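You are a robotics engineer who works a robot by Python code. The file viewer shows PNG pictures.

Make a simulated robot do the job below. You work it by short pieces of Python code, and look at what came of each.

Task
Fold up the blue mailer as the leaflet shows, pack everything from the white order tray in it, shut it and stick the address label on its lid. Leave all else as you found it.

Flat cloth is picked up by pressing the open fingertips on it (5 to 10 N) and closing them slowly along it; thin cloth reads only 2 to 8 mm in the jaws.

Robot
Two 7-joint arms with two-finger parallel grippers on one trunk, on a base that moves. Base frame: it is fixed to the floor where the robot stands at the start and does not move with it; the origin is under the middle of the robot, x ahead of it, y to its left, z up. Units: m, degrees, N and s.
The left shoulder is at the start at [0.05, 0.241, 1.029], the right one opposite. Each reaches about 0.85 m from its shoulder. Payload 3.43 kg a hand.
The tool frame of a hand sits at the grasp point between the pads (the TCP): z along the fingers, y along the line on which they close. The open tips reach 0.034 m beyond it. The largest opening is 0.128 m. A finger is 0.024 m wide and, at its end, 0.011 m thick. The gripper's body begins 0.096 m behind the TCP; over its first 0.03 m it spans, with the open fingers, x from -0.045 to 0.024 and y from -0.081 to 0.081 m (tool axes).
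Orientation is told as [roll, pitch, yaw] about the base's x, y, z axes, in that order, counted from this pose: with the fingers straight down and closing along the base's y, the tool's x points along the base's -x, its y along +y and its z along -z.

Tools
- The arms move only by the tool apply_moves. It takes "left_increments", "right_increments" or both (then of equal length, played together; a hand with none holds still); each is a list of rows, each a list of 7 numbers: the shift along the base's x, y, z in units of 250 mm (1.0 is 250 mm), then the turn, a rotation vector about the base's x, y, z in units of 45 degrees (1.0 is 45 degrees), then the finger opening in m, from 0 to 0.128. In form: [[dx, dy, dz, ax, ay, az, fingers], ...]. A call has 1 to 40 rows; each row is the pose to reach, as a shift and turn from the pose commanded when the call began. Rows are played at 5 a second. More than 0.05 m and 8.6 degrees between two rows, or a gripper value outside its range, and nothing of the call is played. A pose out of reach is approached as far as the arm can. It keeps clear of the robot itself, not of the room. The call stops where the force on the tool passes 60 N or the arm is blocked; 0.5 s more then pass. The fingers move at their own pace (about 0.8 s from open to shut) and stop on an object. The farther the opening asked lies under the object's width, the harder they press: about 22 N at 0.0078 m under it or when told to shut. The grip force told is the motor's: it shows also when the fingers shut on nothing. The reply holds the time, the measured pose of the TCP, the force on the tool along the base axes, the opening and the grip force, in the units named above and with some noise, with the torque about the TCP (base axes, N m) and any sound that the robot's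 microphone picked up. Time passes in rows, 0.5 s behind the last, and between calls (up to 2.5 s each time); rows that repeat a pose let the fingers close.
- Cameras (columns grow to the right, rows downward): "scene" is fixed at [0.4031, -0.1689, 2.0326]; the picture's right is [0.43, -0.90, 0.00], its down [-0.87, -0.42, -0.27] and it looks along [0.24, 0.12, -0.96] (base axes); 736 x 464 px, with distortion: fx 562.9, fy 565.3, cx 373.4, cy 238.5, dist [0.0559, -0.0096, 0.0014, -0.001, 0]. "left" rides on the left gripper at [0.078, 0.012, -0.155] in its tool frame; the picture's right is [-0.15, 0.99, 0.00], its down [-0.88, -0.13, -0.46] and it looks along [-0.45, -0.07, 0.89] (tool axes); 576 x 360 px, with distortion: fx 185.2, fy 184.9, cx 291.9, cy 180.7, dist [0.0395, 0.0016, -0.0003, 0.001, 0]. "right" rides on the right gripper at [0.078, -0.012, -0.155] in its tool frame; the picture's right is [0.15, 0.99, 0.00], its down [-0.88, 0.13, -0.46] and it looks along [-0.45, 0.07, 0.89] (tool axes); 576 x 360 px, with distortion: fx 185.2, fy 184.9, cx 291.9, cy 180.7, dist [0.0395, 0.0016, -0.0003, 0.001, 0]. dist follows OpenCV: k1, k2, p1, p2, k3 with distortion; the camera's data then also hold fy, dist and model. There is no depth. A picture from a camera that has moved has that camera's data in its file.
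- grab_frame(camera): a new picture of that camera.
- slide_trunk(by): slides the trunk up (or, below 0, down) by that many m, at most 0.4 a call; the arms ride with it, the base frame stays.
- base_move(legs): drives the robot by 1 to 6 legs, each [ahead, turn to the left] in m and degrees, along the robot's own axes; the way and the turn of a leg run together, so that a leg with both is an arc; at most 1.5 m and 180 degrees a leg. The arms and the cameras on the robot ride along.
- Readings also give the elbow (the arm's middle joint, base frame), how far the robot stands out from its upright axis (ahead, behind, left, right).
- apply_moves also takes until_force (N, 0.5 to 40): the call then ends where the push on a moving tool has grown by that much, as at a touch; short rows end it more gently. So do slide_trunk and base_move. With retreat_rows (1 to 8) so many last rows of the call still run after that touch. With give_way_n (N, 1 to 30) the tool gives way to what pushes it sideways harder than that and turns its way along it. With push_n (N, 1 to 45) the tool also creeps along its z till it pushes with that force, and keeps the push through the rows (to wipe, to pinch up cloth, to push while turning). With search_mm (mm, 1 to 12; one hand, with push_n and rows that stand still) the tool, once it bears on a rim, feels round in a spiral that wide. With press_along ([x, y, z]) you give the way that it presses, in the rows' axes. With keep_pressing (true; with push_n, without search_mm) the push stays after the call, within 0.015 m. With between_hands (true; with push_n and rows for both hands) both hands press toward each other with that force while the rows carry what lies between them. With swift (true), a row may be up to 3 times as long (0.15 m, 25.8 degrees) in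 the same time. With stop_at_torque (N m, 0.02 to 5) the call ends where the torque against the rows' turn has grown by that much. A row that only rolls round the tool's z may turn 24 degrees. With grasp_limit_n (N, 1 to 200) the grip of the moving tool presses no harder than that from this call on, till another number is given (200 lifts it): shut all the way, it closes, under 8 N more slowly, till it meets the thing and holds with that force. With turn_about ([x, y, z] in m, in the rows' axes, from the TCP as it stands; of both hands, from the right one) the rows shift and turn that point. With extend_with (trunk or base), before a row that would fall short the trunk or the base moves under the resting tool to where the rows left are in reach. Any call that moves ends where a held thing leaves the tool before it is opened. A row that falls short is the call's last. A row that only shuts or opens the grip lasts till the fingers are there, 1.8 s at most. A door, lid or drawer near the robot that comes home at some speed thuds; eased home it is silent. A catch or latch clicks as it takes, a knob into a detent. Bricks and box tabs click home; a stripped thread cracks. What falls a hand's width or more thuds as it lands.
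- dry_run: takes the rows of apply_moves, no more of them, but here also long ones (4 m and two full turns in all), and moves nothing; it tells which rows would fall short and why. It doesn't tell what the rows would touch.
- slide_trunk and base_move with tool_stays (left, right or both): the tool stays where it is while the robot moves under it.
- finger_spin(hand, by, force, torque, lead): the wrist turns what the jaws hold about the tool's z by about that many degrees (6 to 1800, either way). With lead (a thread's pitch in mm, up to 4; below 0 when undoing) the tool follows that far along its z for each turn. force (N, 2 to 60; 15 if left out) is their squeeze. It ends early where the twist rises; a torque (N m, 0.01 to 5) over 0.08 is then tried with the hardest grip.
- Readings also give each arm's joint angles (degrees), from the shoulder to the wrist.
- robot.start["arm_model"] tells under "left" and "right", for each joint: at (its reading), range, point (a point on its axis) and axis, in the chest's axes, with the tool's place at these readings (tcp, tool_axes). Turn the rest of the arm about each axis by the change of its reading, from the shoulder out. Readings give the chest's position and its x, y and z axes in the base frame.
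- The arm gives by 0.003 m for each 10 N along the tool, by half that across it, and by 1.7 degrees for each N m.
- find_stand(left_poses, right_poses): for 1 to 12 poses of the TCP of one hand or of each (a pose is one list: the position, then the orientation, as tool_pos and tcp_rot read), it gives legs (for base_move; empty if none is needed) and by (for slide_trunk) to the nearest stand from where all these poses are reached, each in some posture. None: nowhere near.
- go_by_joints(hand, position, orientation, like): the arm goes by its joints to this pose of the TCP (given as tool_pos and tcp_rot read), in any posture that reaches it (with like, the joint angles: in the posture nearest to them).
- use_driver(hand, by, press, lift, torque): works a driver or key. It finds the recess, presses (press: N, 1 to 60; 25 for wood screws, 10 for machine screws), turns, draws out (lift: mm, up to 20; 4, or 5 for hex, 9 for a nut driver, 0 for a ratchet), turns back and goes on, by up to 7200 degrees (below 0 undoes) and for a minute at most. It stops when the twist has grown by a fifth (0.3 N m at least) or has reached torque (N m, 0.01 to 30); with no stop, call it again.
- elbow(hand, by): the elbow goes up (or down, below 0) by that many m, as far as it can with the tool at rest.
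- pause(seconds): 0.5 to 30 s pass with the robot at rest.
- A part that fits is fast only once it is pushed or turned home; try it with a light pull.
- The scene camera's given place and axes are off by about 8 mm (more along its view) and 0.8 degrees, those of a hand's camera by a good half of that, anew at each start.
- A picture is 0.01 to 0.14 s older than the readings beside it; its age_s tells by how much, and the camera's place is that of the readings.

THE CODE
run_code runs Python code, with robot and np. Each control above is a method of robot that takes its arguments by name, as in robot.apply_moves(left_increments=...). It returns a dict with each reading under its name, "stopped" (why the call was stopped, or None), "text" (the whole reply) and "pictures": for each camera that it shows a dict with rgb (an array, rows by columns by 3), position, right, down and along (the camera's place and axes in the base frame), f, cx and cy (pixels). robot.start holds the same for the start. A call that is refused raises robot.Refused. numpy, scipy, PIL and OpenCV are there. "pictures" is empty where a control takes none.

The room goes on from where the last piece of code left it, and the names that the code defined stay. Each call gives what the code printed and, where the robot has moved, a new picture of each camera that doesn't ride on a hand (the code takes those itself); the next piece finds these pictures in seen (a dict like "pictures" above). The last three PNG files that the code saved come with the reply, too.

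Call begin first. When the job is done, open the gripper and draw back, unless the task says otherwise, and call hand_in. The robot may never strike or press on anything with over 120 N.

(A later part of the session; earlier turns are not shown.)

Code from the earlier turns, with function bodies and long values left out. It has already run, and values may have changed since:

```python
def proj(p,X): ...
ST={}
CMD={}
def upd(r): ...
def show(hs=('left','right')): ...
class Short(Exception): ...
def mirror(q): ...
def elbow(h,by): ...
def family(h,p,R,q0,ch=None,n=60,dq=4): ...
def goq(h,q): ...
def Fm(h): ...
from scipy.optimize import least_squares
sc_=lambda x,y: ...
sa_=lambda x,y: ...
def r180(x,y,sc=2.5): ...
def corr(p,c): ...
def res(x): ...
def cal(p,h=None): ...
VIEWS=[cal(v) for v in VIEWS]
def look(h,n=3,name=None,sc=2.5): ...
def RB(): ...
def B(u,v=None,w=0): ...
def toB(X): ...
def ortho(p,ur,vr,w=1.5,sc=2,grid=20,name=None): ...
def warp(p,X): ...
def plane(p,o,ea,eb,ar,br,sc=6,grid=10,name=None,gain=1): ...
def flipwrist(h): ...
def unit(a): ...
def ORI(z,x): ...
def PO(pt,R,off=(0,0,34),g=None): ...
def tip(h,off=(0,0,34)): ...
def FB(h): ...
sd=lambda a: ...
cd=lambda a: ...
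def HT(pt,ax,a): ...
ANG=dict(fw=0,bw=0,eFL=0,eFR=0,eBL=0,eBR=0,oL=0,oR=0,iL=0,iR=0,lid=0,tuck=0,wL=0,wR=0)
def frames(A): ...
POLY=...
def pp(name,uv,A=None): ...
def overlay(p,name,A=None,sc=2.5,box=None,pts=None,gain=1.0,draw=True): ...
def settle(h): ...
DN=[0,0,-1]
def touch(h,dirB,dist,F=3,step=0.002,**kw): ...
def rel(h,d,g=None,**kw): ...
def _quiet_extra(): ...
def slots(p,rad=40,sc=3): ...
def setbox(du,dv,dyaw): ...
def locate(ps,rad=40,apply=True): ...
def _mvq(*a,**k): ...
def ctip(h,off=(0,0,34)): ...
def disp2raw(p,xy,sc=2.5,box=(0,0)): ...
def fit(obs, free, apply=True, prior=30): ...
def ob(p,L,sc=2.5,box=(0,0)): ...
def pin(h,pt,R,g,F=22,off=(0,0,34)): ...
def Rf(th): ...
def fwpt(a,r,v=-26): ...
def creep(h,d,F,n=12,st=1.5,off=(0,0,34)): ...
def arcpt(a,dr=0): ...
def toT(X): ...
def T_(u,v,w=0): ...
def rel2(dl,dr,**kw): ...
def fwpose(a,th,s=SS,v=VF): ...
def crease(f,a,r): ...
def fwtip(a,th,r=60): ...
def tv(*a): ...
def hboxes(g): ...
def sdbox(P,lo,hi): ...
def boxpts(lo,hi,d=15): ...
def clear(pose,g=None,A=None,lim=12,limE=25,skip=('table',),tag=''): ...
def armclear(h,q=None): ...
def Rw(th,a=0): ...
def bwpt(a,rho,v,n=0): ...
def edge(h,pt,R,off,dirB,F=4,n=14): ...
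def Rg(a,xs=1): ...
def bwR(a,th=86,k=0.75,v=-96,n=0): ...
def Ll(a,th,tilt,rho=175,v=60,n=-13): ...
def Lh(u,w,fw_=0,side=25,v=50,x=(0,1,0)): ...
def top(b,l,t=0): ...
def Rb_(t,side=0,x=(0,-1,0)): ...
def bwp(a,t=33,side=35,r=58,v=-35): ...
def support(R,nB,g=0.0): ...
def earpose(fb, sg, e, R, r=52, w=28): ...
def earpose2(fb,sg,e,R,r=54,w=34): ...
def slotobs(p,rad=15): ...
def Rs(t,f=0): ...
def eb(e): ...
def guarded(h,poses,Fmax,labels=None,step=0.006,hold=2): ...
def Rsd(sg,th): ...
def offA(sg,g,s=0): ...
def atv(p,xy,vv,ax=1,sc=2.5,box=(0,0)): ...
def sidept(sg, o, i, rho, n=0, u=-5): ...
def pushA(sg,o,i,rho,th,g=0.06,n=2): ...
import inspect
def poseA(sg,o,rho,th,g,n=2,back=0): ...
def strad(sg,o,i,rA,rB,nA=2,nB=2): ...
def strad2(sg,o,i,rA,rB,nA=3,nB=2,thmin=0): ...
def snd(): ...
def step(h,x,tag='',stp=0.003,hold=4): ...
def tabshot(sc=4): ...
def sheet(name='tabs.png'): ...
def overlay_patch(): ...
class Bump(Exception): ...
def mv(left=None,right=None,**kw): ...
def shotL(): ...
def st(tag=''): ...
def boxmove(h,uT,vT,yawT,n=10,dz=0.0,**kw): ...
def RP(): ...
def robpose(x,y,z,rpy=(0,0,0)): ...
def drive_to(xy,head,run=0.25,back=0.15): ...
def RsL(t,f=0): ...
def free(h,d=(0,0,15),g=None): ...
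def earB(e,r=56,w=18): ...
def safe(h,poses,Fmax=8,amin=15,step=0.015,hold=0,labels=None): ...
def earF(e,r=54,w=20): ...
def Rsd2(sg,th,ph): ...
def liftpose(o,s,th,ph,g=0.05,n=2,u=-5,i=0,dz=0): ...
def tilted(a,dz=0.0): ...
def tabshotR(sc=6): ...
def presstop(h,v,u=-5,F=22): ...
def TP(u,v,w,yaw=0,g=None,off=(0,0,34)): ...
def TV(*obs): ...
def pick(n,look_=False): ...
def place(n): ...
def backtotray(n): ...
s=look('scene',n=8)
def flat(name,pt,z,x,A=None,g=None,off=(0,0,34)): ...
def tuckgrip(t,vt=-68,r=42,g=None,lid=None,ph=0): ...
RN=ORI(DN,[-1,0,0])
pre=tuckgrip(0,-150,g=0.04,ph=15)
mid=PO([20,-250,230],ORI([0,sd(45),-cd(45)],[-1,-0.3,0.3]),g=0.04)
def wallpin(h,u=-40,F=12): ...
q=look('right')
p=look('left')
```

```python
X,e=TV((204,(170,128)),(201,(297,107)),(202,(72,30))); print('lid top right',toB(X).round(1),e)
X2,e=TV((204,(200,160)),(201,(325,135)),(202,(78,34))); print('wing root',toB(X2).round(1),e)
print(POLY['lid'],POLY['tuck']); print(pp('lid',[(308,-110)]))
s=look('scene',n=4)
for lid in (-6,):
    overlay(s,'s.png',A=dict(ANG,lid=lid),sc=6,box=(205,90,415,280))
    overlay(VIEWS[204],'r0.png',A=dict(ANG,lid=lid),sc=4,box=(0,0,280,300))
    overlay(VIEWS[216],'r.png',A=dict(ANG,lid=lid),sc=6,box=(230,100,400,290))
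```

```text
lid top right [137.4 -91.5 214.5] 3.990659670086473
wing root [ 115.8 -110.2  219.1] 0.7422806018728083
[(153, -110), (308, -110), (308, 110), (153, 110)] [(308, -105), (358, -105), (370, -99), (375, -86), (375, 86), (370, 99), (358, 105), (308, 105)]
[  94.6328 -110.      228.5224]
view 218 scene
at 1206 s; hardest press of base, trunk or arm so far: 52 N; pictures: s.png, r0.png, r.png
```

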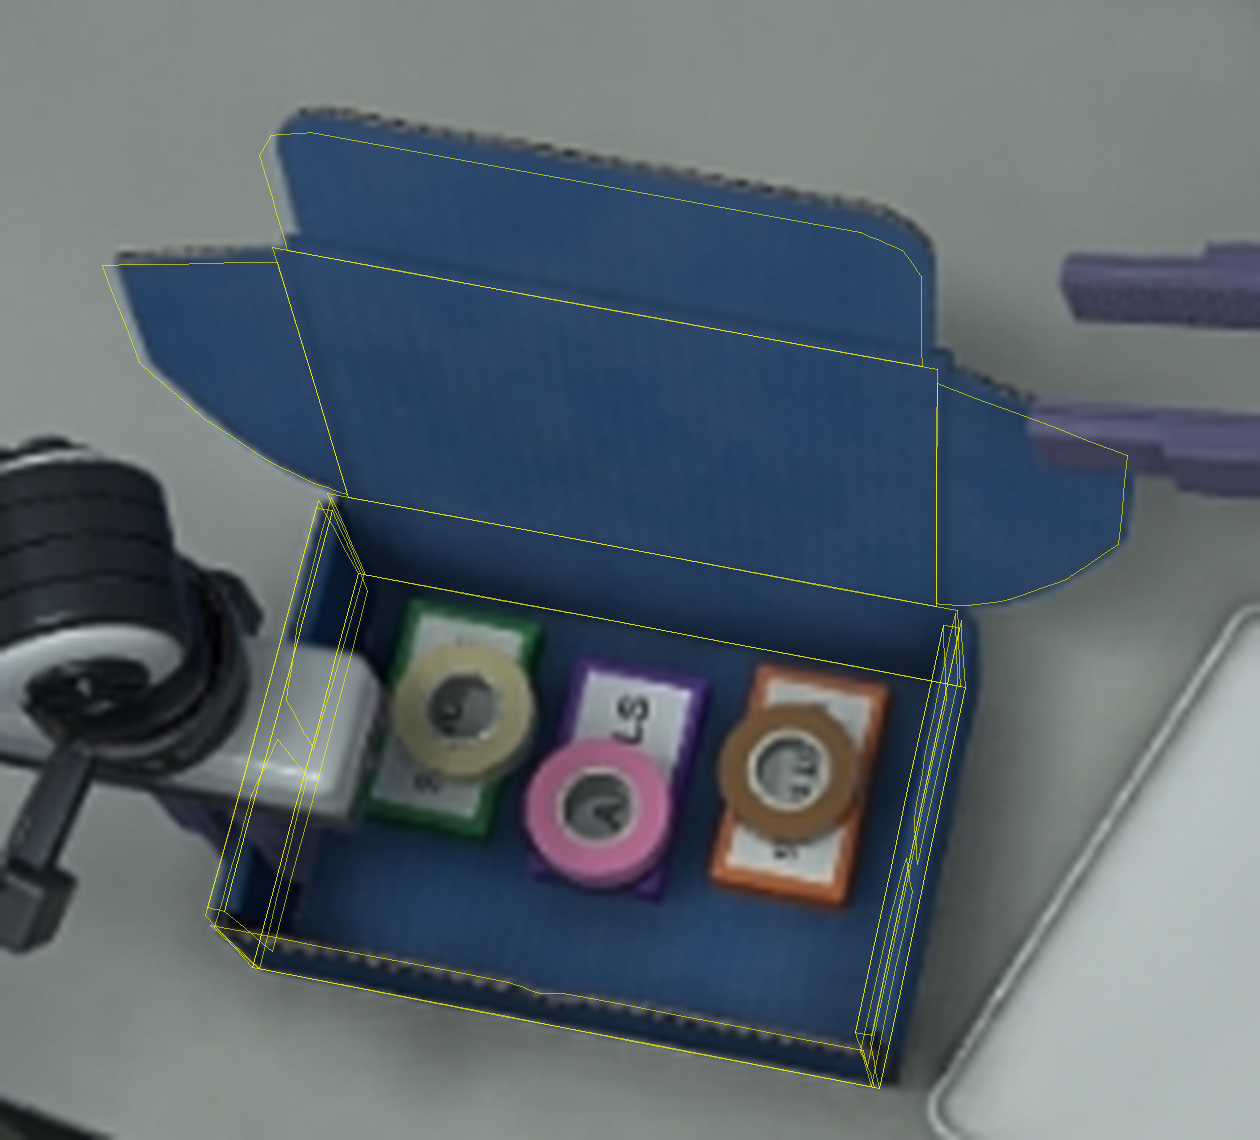

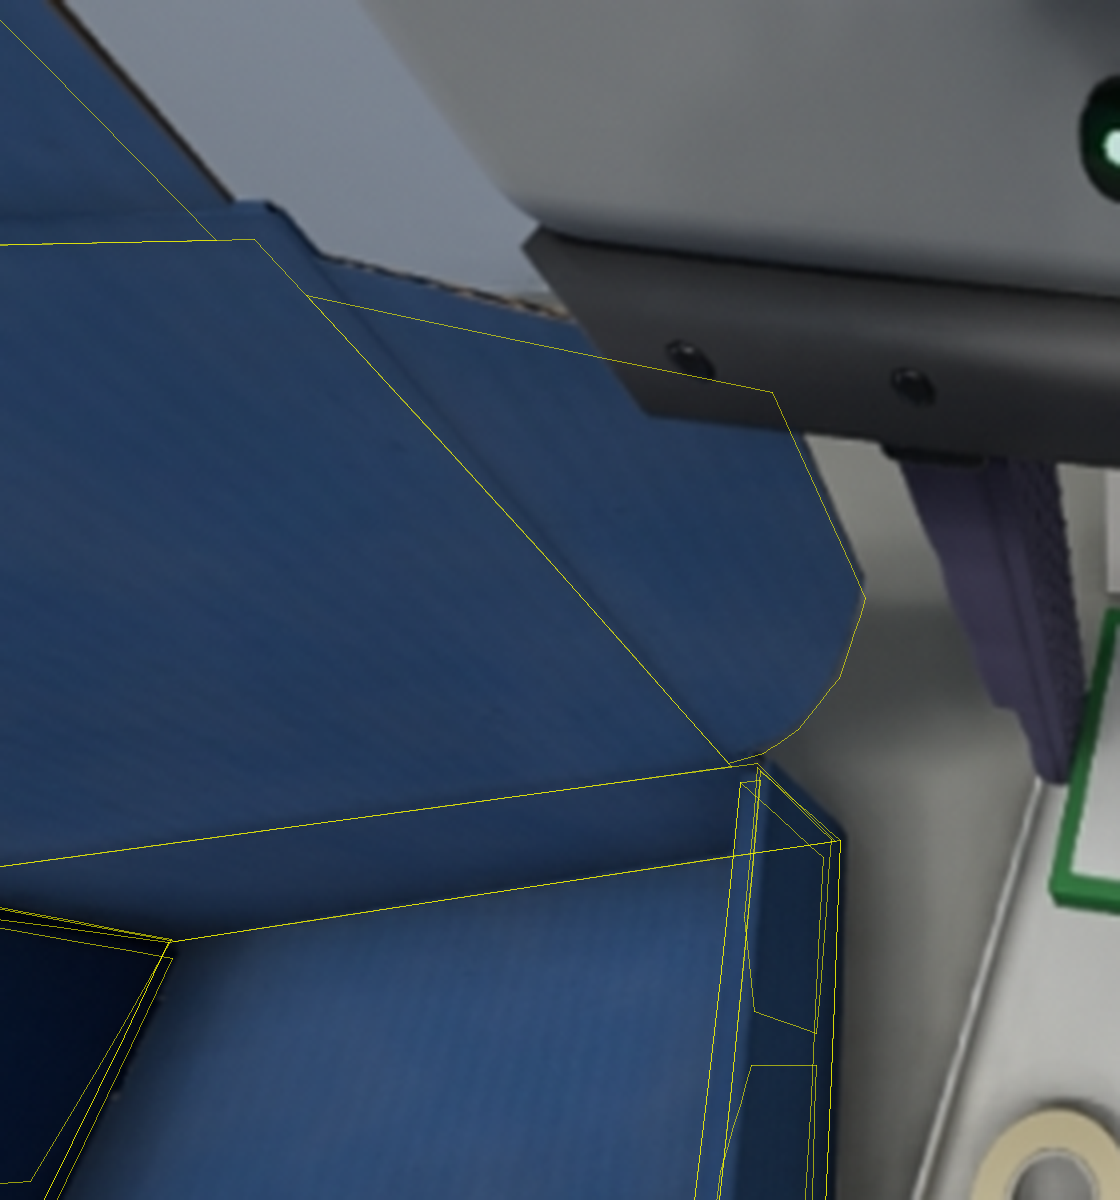

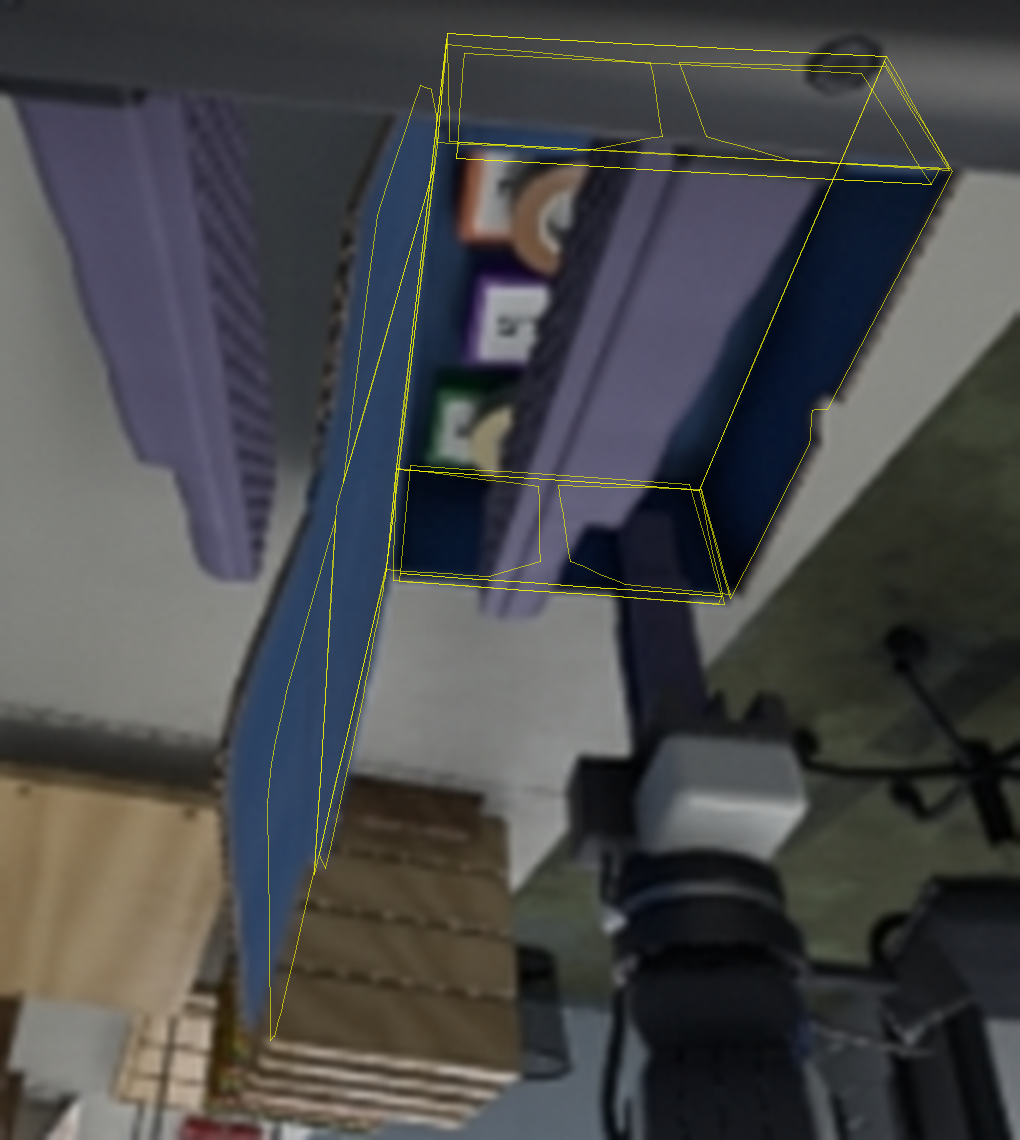

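```python
setbox(0,-2.5,0)
def rs(x):
    lid,dL,su,sv=x; A=dict(ANG,lid=lid); out=[]
    def add(p,n,uv,xy,sc,box,sh=(0,0,0)): out.append(proj(p,B(pp(n,uv,A)+np.array(sh)))-disp2raw(p,xy,sc,box))
    p=VIEWS[204]; sh=(0,2.5,0)
    add(p,'lid',(308+dL,-110),(270,203),4,(0,0),sh); add(p,'wR',(300+dL,-110),(322,256),4,(0,0),sh); add(p,'wR',(220,-174),(864,577),4,(0,0),sh)
    p=VIEWS[201]; add(p,'lid',(308+dL,-110),(297,107),2.5,(0,0),sh)
    p=VIEWS[200]; add(p,'wL',(278+dL,174),(168,122),2.5,(0,0),sh)
    p=VIEWS[218]; sh=(su,sv,0)
    add(p,'lid',(308+dL,-110),(950,352),6,(205,90),sh); add(p,'lid',(308+dL,110),(285,236),6,(205,90),sh); add(p,'wL',(278+dL,174),(117,258),6,(205,90),sh); add(p,'fw',(-152,0),(535,997),6,(205,90),sh)
    p=VIEWS[216]; add(p,'tuck',(372+dL,-95),(224,760),6,(230,100))
    return np.concatenate(out)
so=least_squares(rs,[-8,0,0,0]); print(so.x.round(1),so.fun.reshape(-1,2).round(1).tolist())
```

```text
box [0.6753 0.1411 0.8   ] 14.91 moved 0 -2.5 0
[-8.9  2.  -3.1 -0.4] [[0.5, -0.3], [1.3, -1.5], [-0.5, -3.2], [-2.7, 0.3], [-0.2, 1.9], [-0.2, 0.6], [-0.0, -0.3], [-0.8, -0.4], [1.1, 0.0], [1.1, -0.2]]
at 1206 s; hardest press of base, trunk or arm so far: 52 N; pictures: none, as the robot has not moved
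```

```python
exec(inspect.getsource(frames).replace('HT([308,0,z]','HT([310,0,z]'),globals())
POLY['lid']=[(153,-110),(310,-110),(310,110),(153,110)]; POLY['tuck']=[(u+2,v) for u,v in POLY['tuck']]
ANG['lid']=-9
def tuckgrip(t,vt=-70,r=42,g=None,lid=None,ph=15):
    A=dict(ANG,tuck=t)
    if lid is not None: A['lid']=lid
    return flat('tuck',[310+r,vt,1.0],[-sd(ph),cd(ph),0],[cd(ph),sd(ph),0],A,g)
r=mv(right=[tuckgrip(0,-140,g=0.04),tuckgrip(0,g=0.04)]+[tuckgrip(t,lid=-9+t*0.06) for t in (25,50,75,102)],dry=True)
safe('right',[tuckgrip(0,-140,g=0.04),tuckgrip(0,g=0.04)],step=0.012,hold=1)
q=look('right'); overlay(q,'r0.png',sc=5,box=(200,100,400,290),draw=False)
rel('right',[0,0,0],g=0.0,hold=5); 
q=look('right'); overlay(q,'r.png',sc=5,box=(200,100,400,290))
```

```text
dry 22 right hand would fall short: row 2 (row 2: the arm is stretched; short by 0.006 m and 1.0 degrees; another posture of the arm reaches the last pose; with extend_with the robot looks for a place from which the rows are in reach)
extra {'right hand out of reach, approached as far as the arm can': 'row 3 (row 3: the arm is stretched; short by 0.005 m and 1.0 degrees)'}
Traceback (most recent call last):
  File "code157", line 9, in <module>
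    safe('right',[tuckgrip(0,-140,g=0.04),tuckgrip(0,g=0.04)],step=0.012,hold=1)
    ~~~~^^^^^^^^^^^^^^^^^^^^^^^^^^^^^^^^^^^^^^^^^^^^^^^^^^^^^^^^^^^^^^^^^^^^^^^^
  File "code125", line 3, in safe
    mv(**{h:[x]},step=step,hold=hold,quiet=True); f=FB(h); a=armclear(h); print(labels[i] if labels is not None else i,tip(h).round(1),f.round(1),a,snd() or '')
    ~~^^^^^^^^^^^^^^^^^^^^^^^^^^^^^^^^^^^^^^^^^^
  File "code113", line 9, in mv
    r=_mv1(left=left,right=right,**kw)
  File "code12", line 11, in mv
    raise Short(str(bad))
Short: ['right hand out of reach, approached as far as the arm can']
at 1208 s; hardest press of base, trunk or arm so far: 52 N; pictures: scene
```

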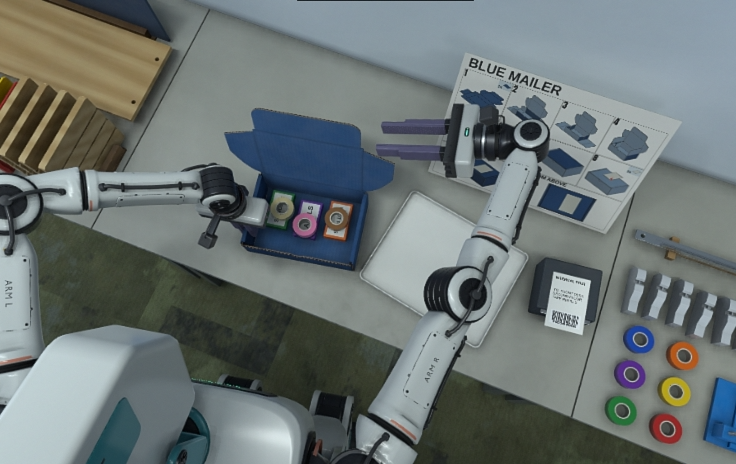

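```python
ok=safe('right',[tuckgrip(0,-135,g=0.055,lid=-5.5),tuckgrip(0,g=0.055,lid=-5.5)],step=0.012,hold=1)
q=look('right'); overlay(q,'r0.png',sc=5,box=(200,100,400,290),draw=False)
rel('right',[0,0,0],g=0.025,hold=3,quiet=True); rel('right',[0,0,0],g=0.0,hold=4); ANG['lid']=-5.5
q=look('right'); overlay(q,'r.png',sc=5,box=(200,100,400,290))
```

```text
0 [ 113.9 -135.5  270.5] [-0.3 -0.5 -0.1] {} 
1 [112.  -71.2 272.4] [-0.5  0.6  0. ] {} 
view 219 right
R p [0.812  0.0693 1.0811] rpy [-29.1, 72.4, -103.1] F [0.0, -0.2, 0.6] T [-0.05, 0.01, -0.15] w 0.0021 gf 22.1 J [75, 30, -58, 42, 137, -86, 106]
view 220 right
at 1213 s; hardest press of base, trunk or arm so far: 52 N; pictures: scene, r0.png, r.png
```

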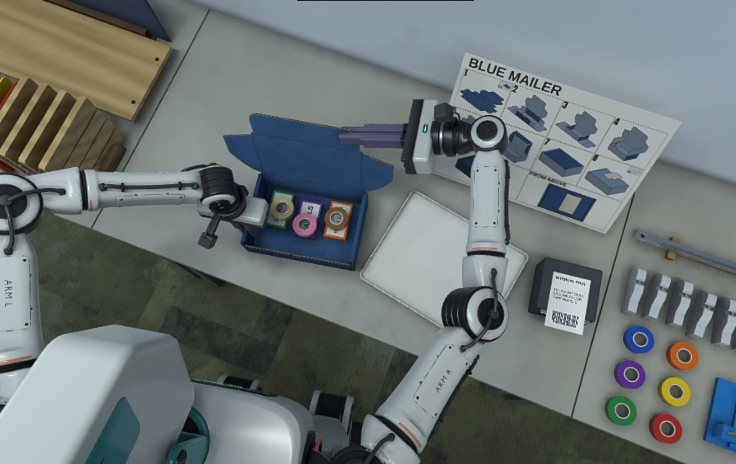

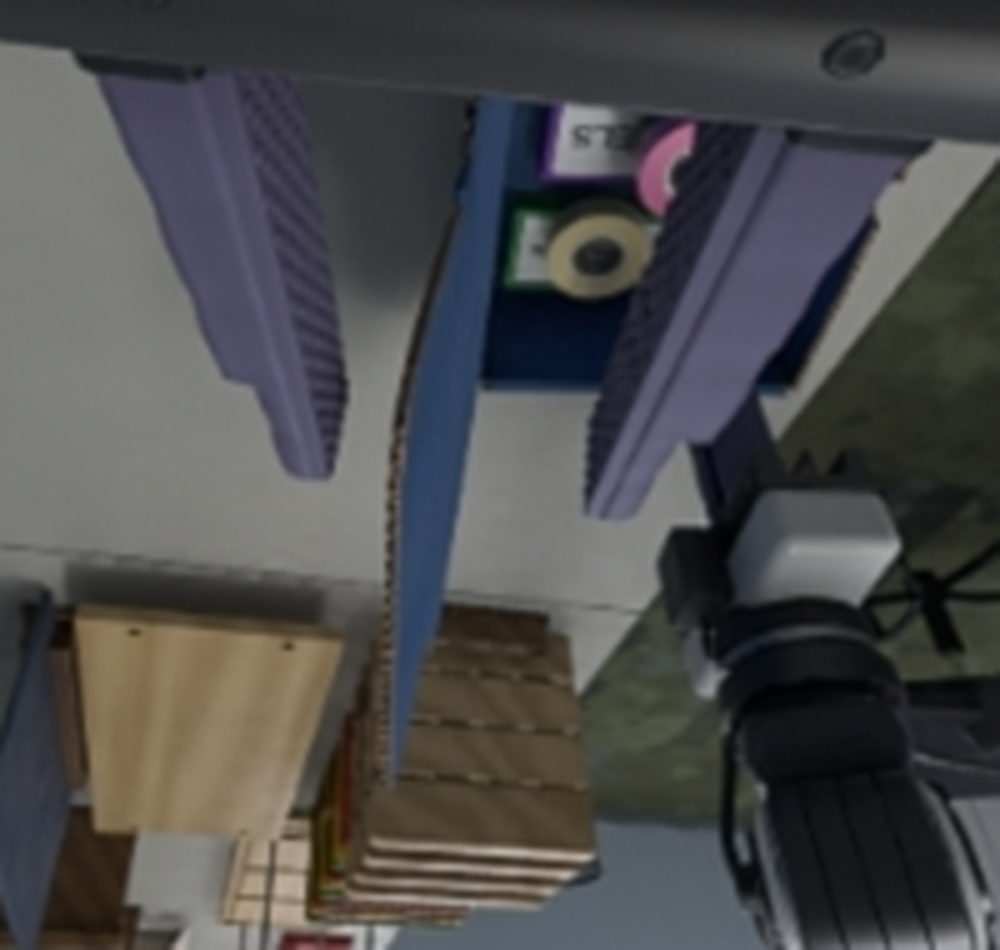

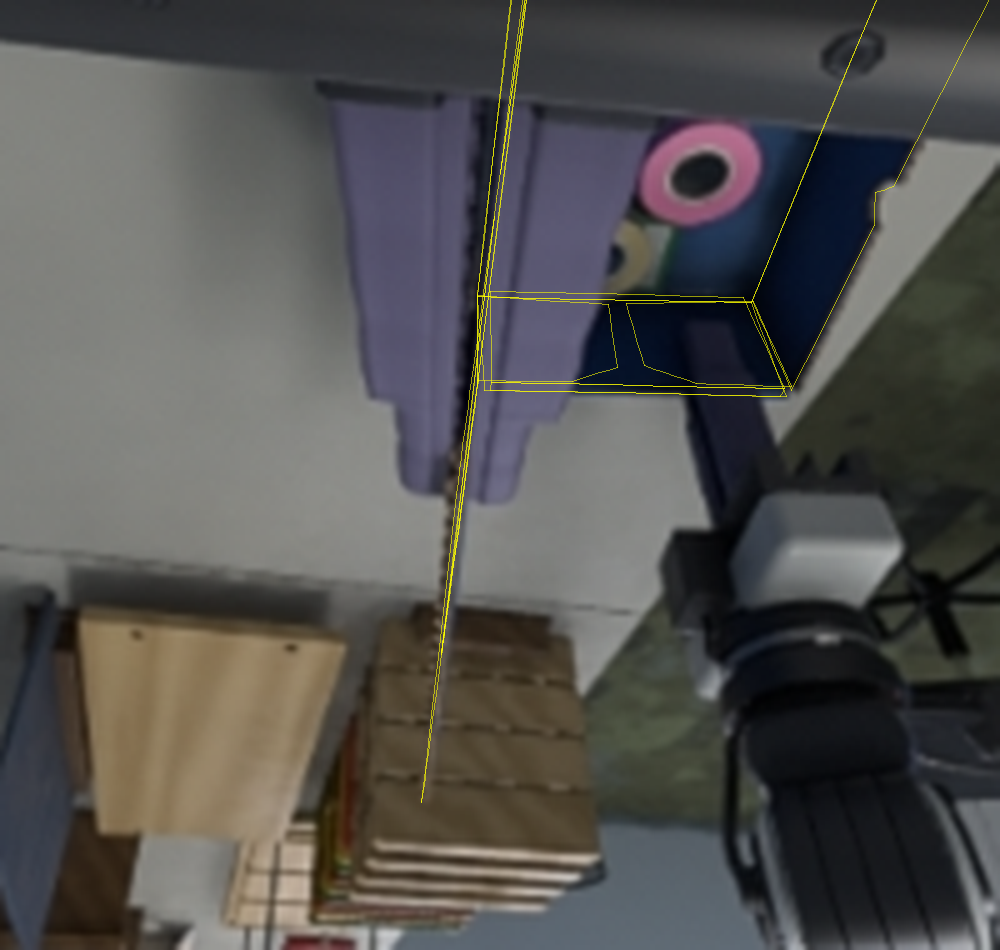

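```python
def turn(h,fn,angles,Fmax=14,k=0.2,dead=1.5):
    corr=np.zeros(3)
    for a in angles:
        x=fn(a); r=mv(**{h:[(x[0]+RB()@corr/1000,x[1],None)]},step=0.008,ang=5,hold=1,quiet=True); f=FB(h)
        print(a,f.round(1),(np.array(ST[h+'_wrist_torque'])@RB()).round(2),corr.round(1),ST[h+'_width'],snd() or '')
        if np.linalg.norm(f)>Fmax or r['stopped']: print('GUARD'); return False,corr
        corr+=k*np.sign(f)*np.maximum(np.abs(f)-dead,0)
    return True,corr
ok,corr=turn('right',lambda t:tuckgrip(t,lid=-5.5+t*0.02),list(range(10,101,10)))
ANG.update(tuck=100,lid=-3.5)
q=look('right'); overlay(q,'r.png',gain=1.2); print(FB('left'))
```

```text
10 [-0.3 -0.4  2.7] [-0.01  0.14 -0.02] [0. 0. 0.] 0.0021 
20 [-0.8 -1.1  3.7] [0.02 0.25 0.  ] [0.  0.  0.2] 0.0021 
30 [-1.2 -1.7  2.9] [-0.1   0.26 -0.04] [0.  0.  0.7] 0.0022 
40 [-1.1 -1.9  2. ] [0.15 0.28 0.07] [ 0. -0.  1.] 0.0022 
50 [-1.5 -2.8  1.1] [0.08 0.27 0.12] [ 0.  -0.1  1.1] 0.002 
60 [-1.9 -0.6  0.2] [0.18 0.29 0.3 ] [ 0.  -0.4  1.1] 0.0019 
70 [-1.6 -0.8  0.2] [0.1  0.3  0.33] [-0.1 -0.4  1.1] 0.0019 
80 [-1.5 -0.5  0. ] [0.1  0.26 0.26] [-0.1 -0.4  1.1] 0.0019 
90 [-1.  -0.3 -1.1] [0.01 0.23 0.29] [-0.1 -0.4  1.1] 0.0021 
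100 [-1.9  1.2  0.1] [-0.07  0.38  0.28] [-0.1 -0.4  1.1] 0.0018 
Traceback (most recent call last):
  File "code159", line 11, in <module>
    q=look('right'); overlay(q,'r.png',gain=1.2); print(FB('left'))
  File "code23", line 10, in look
    p=cal(p); VIEWS.append(p)
  File "code23", line 5, in cal
    q=corr(p,CAL[h or p.get('hand','scene')]); q['cal']=True; return q
TypeError: 'numpy.ndarray' object is not callable
at 1224 s; hardest press of base, trunk or arm so far: 52 N; pictures: scene
```

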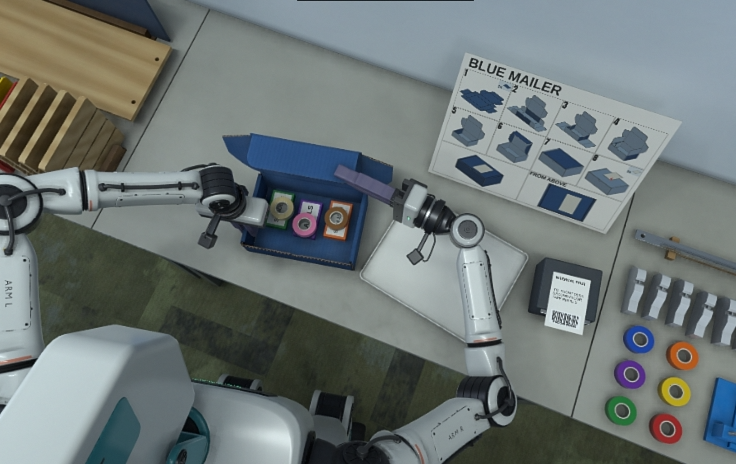

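```python
cv_=corr.copy()
import linecache,re
found=[]
for k in list(linecache.cache):
    if str(k).startswith('code'):
        src=''.join(linecache.getlines(k))
        m=re.search(r'^def corr\(.*?(?=^\S)',src+'\nX',re.S|re.M)
        if m: found.append((k,m.group(0)))
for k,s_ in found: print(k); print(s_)
exec(found[-1][1],globals())
q=look('right'); overlay(q,'r.png',gain=1.2); print(FB('left'))
```

```text
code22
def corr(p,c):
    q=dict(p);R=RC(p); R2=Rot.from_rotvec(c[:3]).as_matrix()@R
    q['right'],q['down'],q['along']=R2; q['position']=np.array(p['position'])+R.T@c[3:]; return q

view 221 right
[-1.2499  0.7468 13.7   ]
at 1224 s; hardest press of base, trunk or arm so far: 52 N; pictures: r.png
```

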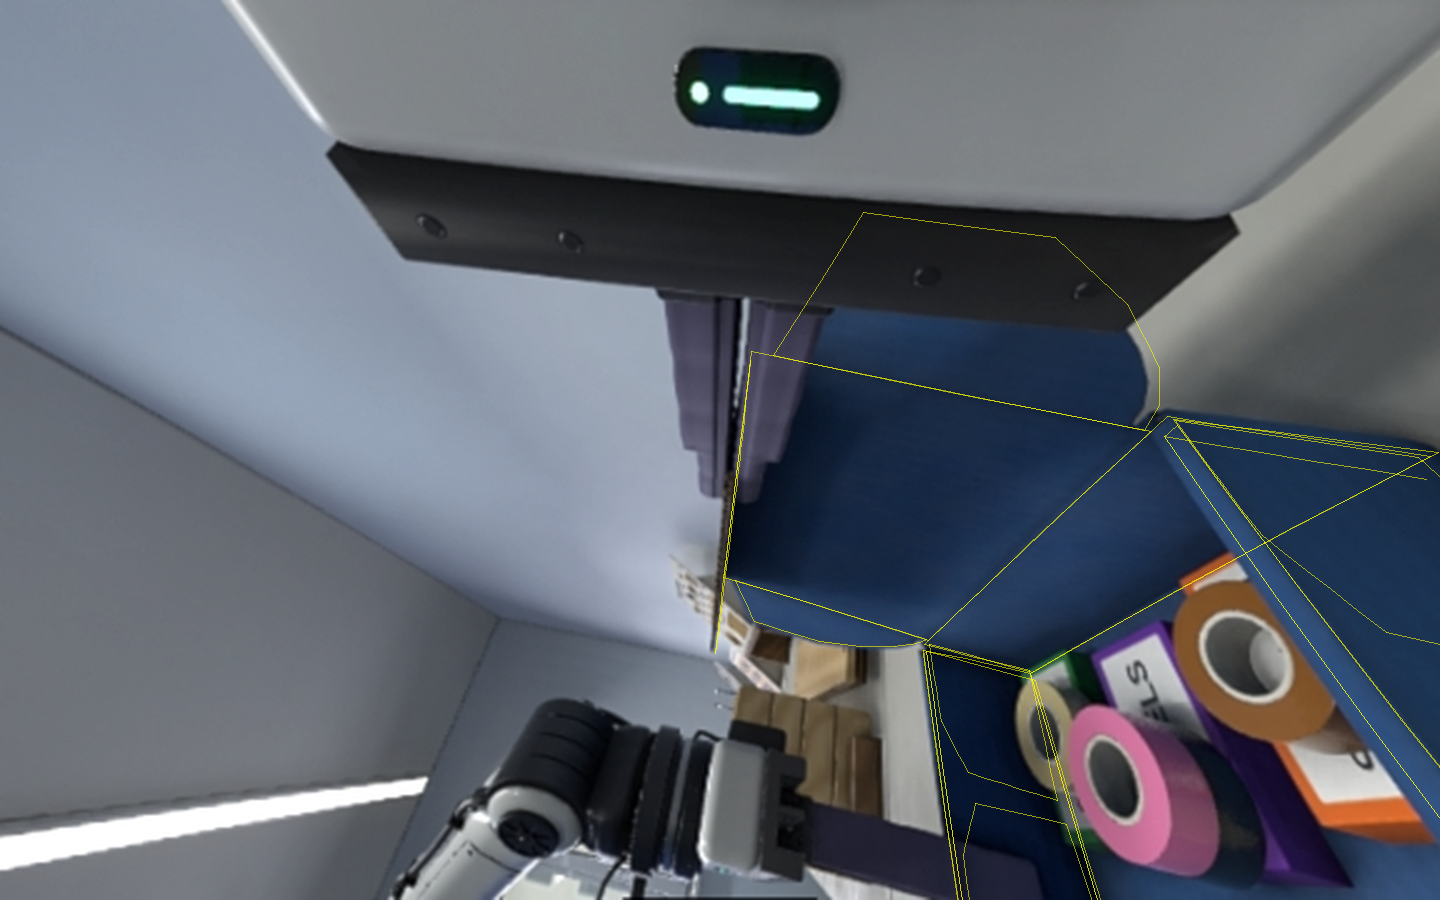

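```python
def tg(t): 
    x=tuckgrip(t,lid=-5.5+t*0.02); return (x[0]+RB()@cv_/1000,x[1],None)
for t in (92,84,76,68,60,52):
    mv(right=[tg(t)],step=0.008,ang=5,hold=2,quiet=True)
    Ts=[]
    for k in range(2): upd(robot.pause(seconds=0.5)); Ts.append(np.array(ST['right_wrist_torque'])@RB())
    T=np.mean(Ts,0); print(t,FB('right').round(1),T.round(2))
    if T[1]<0.04: break
rel('right',[0,0,0],g=0.035,hold=4,quiet=True)
ANG.update(tuck=t); q=look('right'); overlay(q,'r.png',gain=1.2)
```

```text
92 [-0.8  0.3  0.1] [0.04 0.23 0.08]
84 [-0.4  0.1  0.2] [-0.02  0.19  0.04]
76 [-0.6  0.8 -0.2] [-0.05  0.27 -0.03]
68 [-1.2  2.  -0.1] [-0.15  0.25 -0.26]
60 [-0.6  1.6  0.4] [-0.15  0.15 -0.1 ]
52 [ 0.3 -0.7 -0. ] [-0.13 -0.01 -0.13]
view 222 right
at 1237 s; hardest press of base, trunk or arm so far: 52 N; pictures: scene, r.png
```

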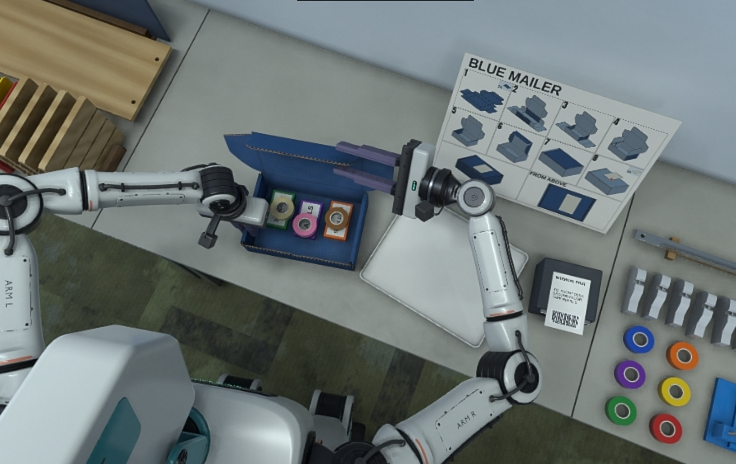

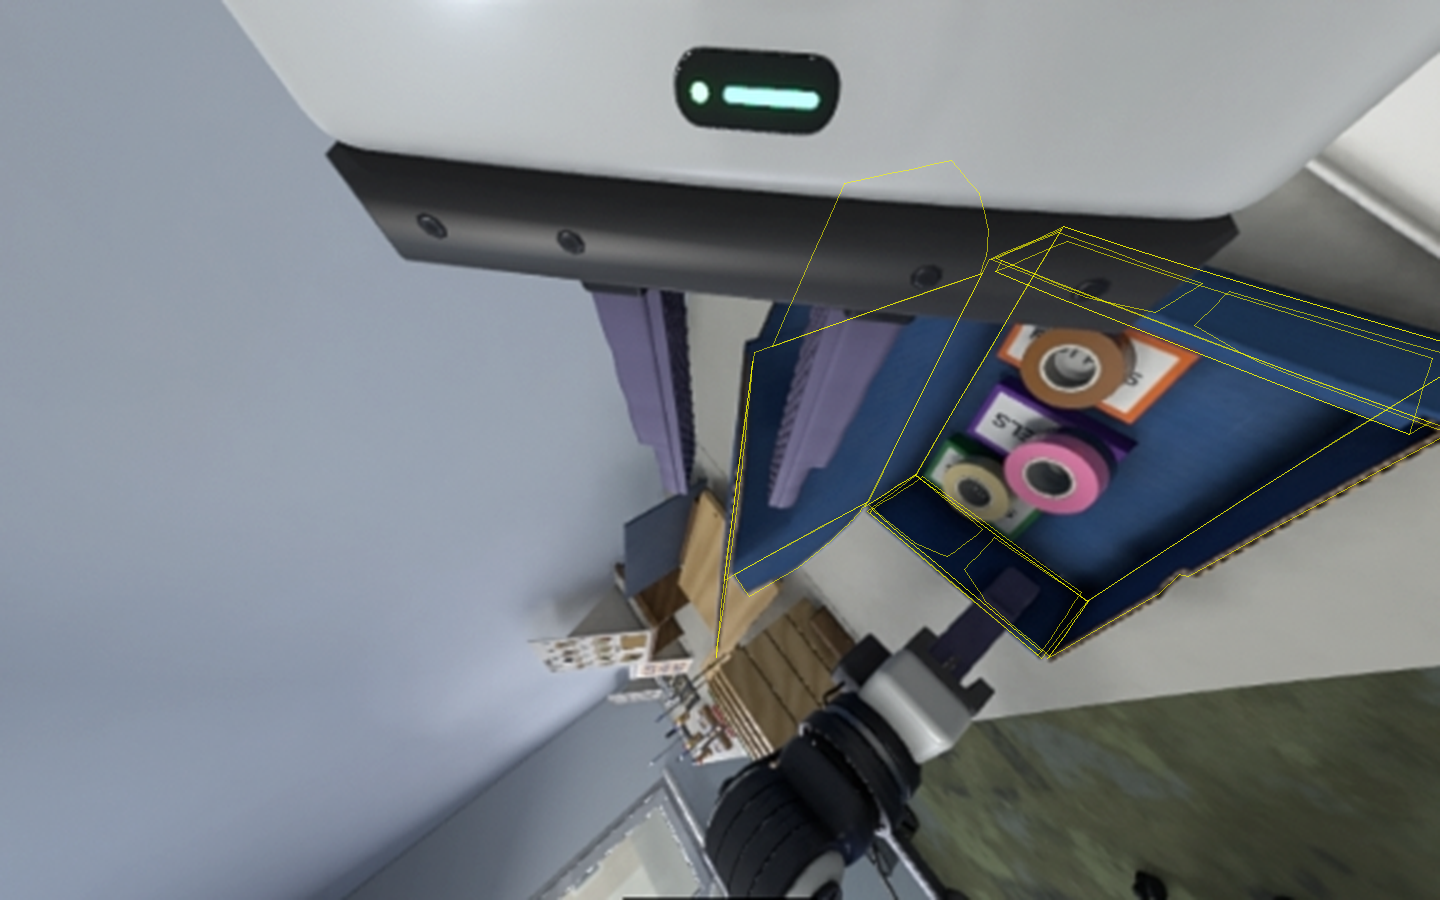

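```python
x=tuckgrip(52,-165,lid=-4.5,g=0.035); mv(right=[x],step=0.015,quiet=True)
ANG.update(tuck=52,lid=-6)
def winggrip(sg,a,g=None,tl=42,back=0,lid=None,r=36,hh=243):
    n='wL' if sg>0 else 'wR'; A=dict(ANG); A[n]=a
    if lid is not None: A['lid']=lid
    return flat(n,[hh,sg*(110+r),1.0],[-cd(tl),-sg*sd(tl),0],[-sd(tl),sg*cd(tl),0],A,g,off=(0,0,34+back))
def hh(x,h2,tag=''):
    p2,R2=CMD[h2][0],CMD[h2][1]; HB=hboxes(x[2] or 0.003); HB2=hboxes(CMD[h2][2]); best=(999,'')
    for hn,(lo,hi) in HB.items():
        P=((x[0]+boxpts(lo,hi)@x[1].T/1000)-p2)@R2*1000
        for k,(a,b) in HB2.items():
            d=sdbox(P,np.array(a),np.array(b)).min()
            if d<best[0]: best=(round(d),hn+'/'+k)
    return best
for a in (0,45,90,115,133):
    x=winggrip(-1,a,g=0.003); clear(x,A=dict(ANG,wR=a),tag='a%d'%a,lim=15); print('   hands',hh(x,'left'))
w0=winggrip(-1,0,g=0.045,back=75); clear(w0,tag='w0')
wm=PO([50,-260,230],ORI([0.1,sd(50),-cd(50)],[-1,-0.5,-0.3]),g=0.045)
r=mv(right=[wm,w0,winggrip(-1,0)]+[winggrip(-1,a) for a in (30,60,90,115,133)],dry=True); show(['right'])
```

```text
a0 {'f+/wR': 1, 'f-/wR': 1, 'F+/wR': 2, 'F-/wR': 2}
   hands (203, 'f+/body')
a45 {'f+/wR': 1, 'f-/wR': 1, 'F+/wR': 2, 'F-/wR': 2}
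   hands (182, 'f+/body')
a90 {'f+/wR': 1, 'f-/wR': 1, 'F+/wR': 2, 'F-/wR': 2}
   hands (93, 'body/body')
a115 {'body/tuck': 14, 'f+/wR': 1, 'f-/wR': 1, 'F+/wR': 2, 'F-/wR': 2}
   hands (34, 'cam/body')
a133 {'f+/lid': 12, 'body/tuck': -9, 'f+/wR': 1, 'f-/wR': 1, 'F+/wR': 2, 'F-/wR': 2}
   hands (-26, 'cam/wrist')
w0 {}
dry 40 every row is in reach
R p [ 0.7926 -0.0308  1.0671] rpy [74.8, 43.3, -6.6] F [0.3, 0.2, 0.9] T [0.0, 0.02, -0.01] w 0.0348 gf 0.1 J [54, 52, -42, 71, 139, -72, 58]
at 1239 s; hardest press of base, trunk or arm so far: 52 N; pictures: scene
```

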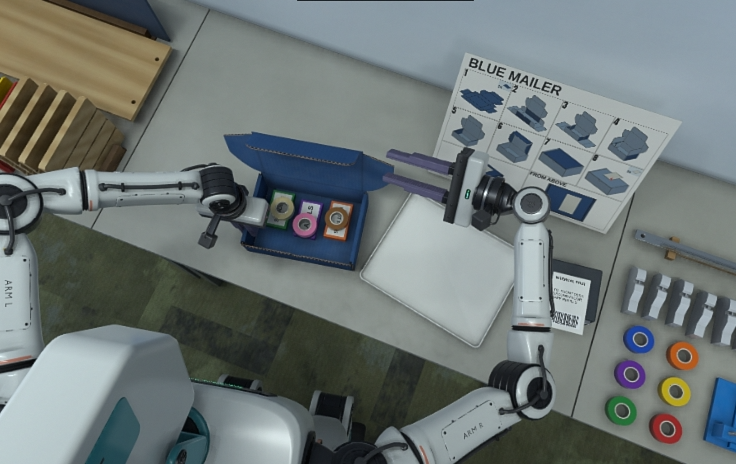

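```python
stopL=PO([-55,123,42],Rsd(1,45),(0,-11,34),g=0.0)
keep=list(CMD['left']); CMD['left']=list(stopL)
for tl,hh_ in ((50,240),(56,240),(60,244)):
    for a in (0,90,115,133):
        x=winggrip(-1,a,g=0.003,tl=tl,hh=hh_,r=34); o=clear(x,A=dict(ANG,wR=a),tag='tl%d a%d'%(tl,a),lim=15); print('   hands',hh(x,'left'))
CMD['left']=keep
r=mv(right=[wm,winggrip(-1,0,tl=56,hh=240,r=34,back=70),winggrip(-1,0,tl=56,hh=240,r=34)]+[winggrip(-1,a,tl=56,hh=240,r=34) for a in (30,60,90,115,133)],dry=True)
```

```text
tl50 a0 {'f+/wR': 1, 'f-/wR': 1, 'F+/wR': 1, 'F-/wR': 2}
   hands (317, 'f+/f-')
tl50 a90 {'f+/wR': 1, 'f-/wR': 1, 'F+/wR': 1, 'F-/wR': 2}
   hands (223, 'body/body')
tl50 a115 {'f+/wR': 1, 'f-/wR': 1, 'F+/wR': 2, 'F-/wR': 1}
   hands (157, 'cam/body')
tl50 a133 {'f+/lid': 11, 'body/tuck': -10, 'f+/wR': 1, 'f-/wR': 1, 'F+/wR': 2, 'F-/wR': 2}
   hands (98, 'cam/body')
tl56 a0 {'f+/wR': 1, 'f-/wR': 2, 'F+/wR': 2, 'F-/wR': 2}
   hands (318, 'f+/f-')
tl56 a90 {'f+/wR': 1, 'f-/wR': 1, 'F+/wR': 2, 'F-/wR': 2}
   hands (220, 'body/body')
tl56 a115 {'f+/wR': 1, 'f-/wR': 1, 'F+/wR': 2, 'F-/wR': 2}
   hands (149, 'cam/body')
tl56 a133 {'f+/lid': 12, 'body/tuck': -7, 'f+/wR': 1, 'f-/wR': 1, 'F+/wR': 2, 'F-/wR': 2}
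   hands (80, 'cam/body')
tl60 a0 {'f+/wR': 1, 'f-/wR': 1, 'F+/wR': 4, 'F-/wR': 4}
   hands (321, 'f+/f-')
tl60 a90 {'f+/wR': 1, 'f-/wR': 1, 'F+/wR': 4, 'F-/wR': 4}
   hands (219, 'body/body')
tl60 a115 {'f+/wR': 1, 'f-/wR': 2, 'F+/wR': 4, 'F-/wR': 4}
   hands (146, 'cam/body')
tl60 a133 {'f+/lid': 12, 'body/tuck': -3, 'f+/wR': 1, 'f-/wR': 1, 'F+/wR': 4, 'F-/wR': 4}
   hands (72, 'cam/body')
dry 40 every row is in reach
at 1239 s; hardest press of base, trunk or arm so far: 52 N; pictures: scene
```

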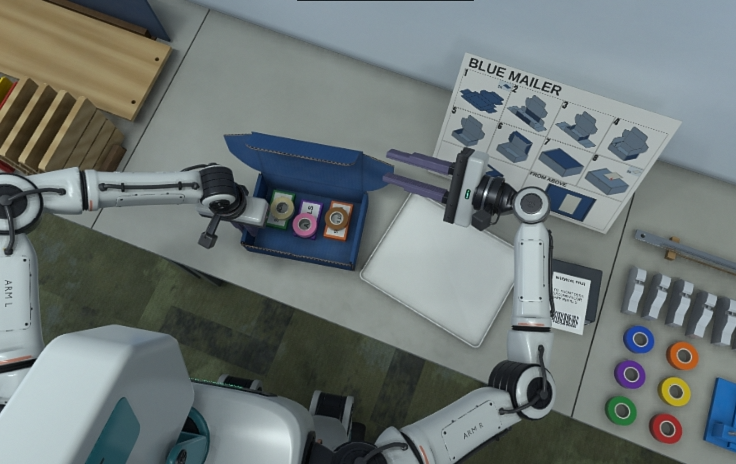

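```python
keep=list(CMD['left']); CMD['left']=list(stopL)
for tl,hh_,r_ in ((64,244,40),(68,246,40),(72,248,40)):
    for a in (90,115,133):
        x=winggrip(-1,a,g=0.003,tl=tl,hh=hh_,r=r_); o=clear(x,A=dict(ANG,wR=a),tag='tl%d a%d'%(tl,a),lim=20); print('   hands',hh(x,'left'))
    r=mv(right=[wm,winggrip(-1,0,tl=tl,hh=hh_,r=r_,back=60),winggrip(-1,0,tl=tl,hh=hh_,r=r_)]+[winggrip(-1,a,tl=tl,hh=hh_,r=r_) for a in (30,60,90,115,133)],dry=True)
CMD['left']=keep
```

```text
tl64 a90 {'f+/wR': 1, 'f-/wR': 1, 'F+/wR': 12, 'F-/wR': 12}
   hands (217, 'body/body')
tl64 a115 {'f+/wR': 1, 'f-/wR': 2, 'F+/wR': 12, 'F-/wR': 12}
   hands (140, 'body/body')
tl64 a133 {'f+/lid': 17, 'body/tuck': 8, 'f+/wR': 1, 'f-/wR': 1, 'F+/wR': 12, 'F-/wR': 12}
   hands (60, 'cam/body')
dry 40 right hand would fall short: row 19, 40 (row 19: the arm is stretched; short by 0.004 m and 2.0 degrees; the last pose is in reach with the trunk moved by -0.05 m; with extend_with the robot looks for a place from which the rows are in reach)
tl68 a90 {'f+/wR': 1, 'f-/wR': 1, 'F+/wR': 14, 'F-/wR': 14}
   hands (216, 'body/body')
tl68 a115 {'f+/wR': 1, 'f-/wR': 2, 'F+/wR': 14, 'F-/wR': 14}
   hands (133, 'body/body')
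tl68 a133 {'f+/lid': 18, 'body/tuck': 15, 'f+/wR': 1, 'f-/wR': 1, 'F+/wR': 14, 'F-/wR': 14}
   hands (58, 'cam/body')
dry 40 right hand would fall short: row 19, 40 (row 19: the arm is stretched; short by 0.006 m and 3.0 degrees; the last pose is in reach with the trunk moved by -0.1 m; with extend_with the robot looks for a place from which the rows are in reach)
tl72 a90 {'f+/wR': 1, 'f-/wR': 1, 'F+/wR': 16, 'F-/wR': 16}
   hands (215, 'body/body')
tl72 a115 {'f+/wR': 1, 'f-/wR': 1, 'F+/wR': 16, 'F-/wR': 16}
   hands (127, 'body/body')
tl72 a133 {'f+/lid': 18, 'f+/wR': 1, 'f-/wR': 1, 'F+/wR': 16, 'F-/wR': 16}
   hands (60, 'cam/body')
dry 40 right hand would fall short: row 19, 40 (row 19: the arm is stretched; short by 0.008 m and 5.0 degrees; the last pose is in reach with the trunk moved by -0.1 m; with extend_with the robot looks for a place from which the rows are in reach)
at 1239 s; hardest press of base, trunk or arm so far: 52 N; pictures: scene
```

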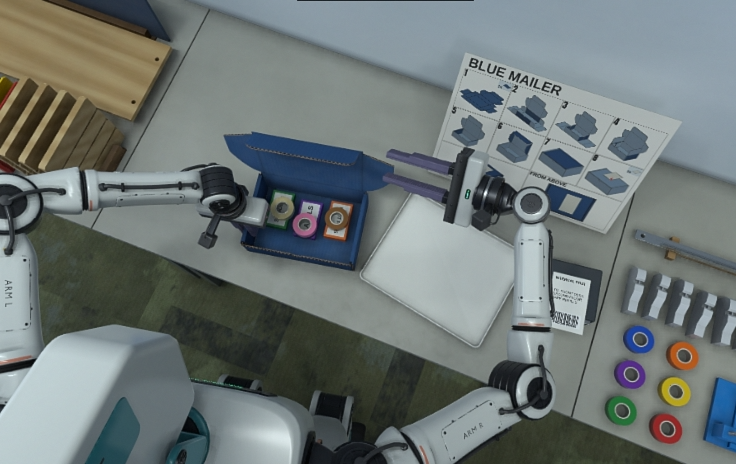

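```python
WG=dict(tl=60,hh=243,r=41)
for a in (115,125,133): clear(winggrip(-1,a,g=0.003,**WG),A=dict(ANG,wR=a),tag='a%d'%a,lim=12)
r=mv(right=[wm,winggrip(-1,0,back=60,lid=-4,**WG),winggrip(-1,0,lid=-4,**WG)]+[winggrip(-1,a,lid=-4,**WG) for a in (30,60,90,115,133)],dry=True)
rel('left',[0,0,4],hold=1,quiet=True); rel('left',[0,0,0],g=0.03,hold=3,quiet=True); rel('left',[0,0,70],quiet=True)
offL=(0,-11,34)
safe('left',[PO([-55,150,95],Rsd(1,20),offL,g=0.0),PO([-55,135,42],Rsd(1,42),offL,g=0.0)],step=0.02,hold=1)
p=look('left'); overlay(p,'l.png',gain=1.2)
```

```text
a115 {'f+/wR': 1, 'f-/wR': 2, 'F+/wR': 11, 'F-/wR': 11}
a125 {'f+/wR': 1, 'f-/wR': 1, 'F+/wR': 11, 'F-/wR': 11}
a133 {'body/tuck': 1, 'f+/wR': 1, 'f-/wR': 1, 'F+/wR': 11, 'F-/wR': 11}
dry 40 every row is in reach
0 [-54.6 157.8  94.3] [-0.7 -0.3 -0.1] {} 
1 [-55.6 142.3  36.9] [-0.  -0.1 -0.6] {} 
view 223 left
at 1245 s; hardest press of base, trunk or arm so far: 52 N; pictures: scene, l.png
```

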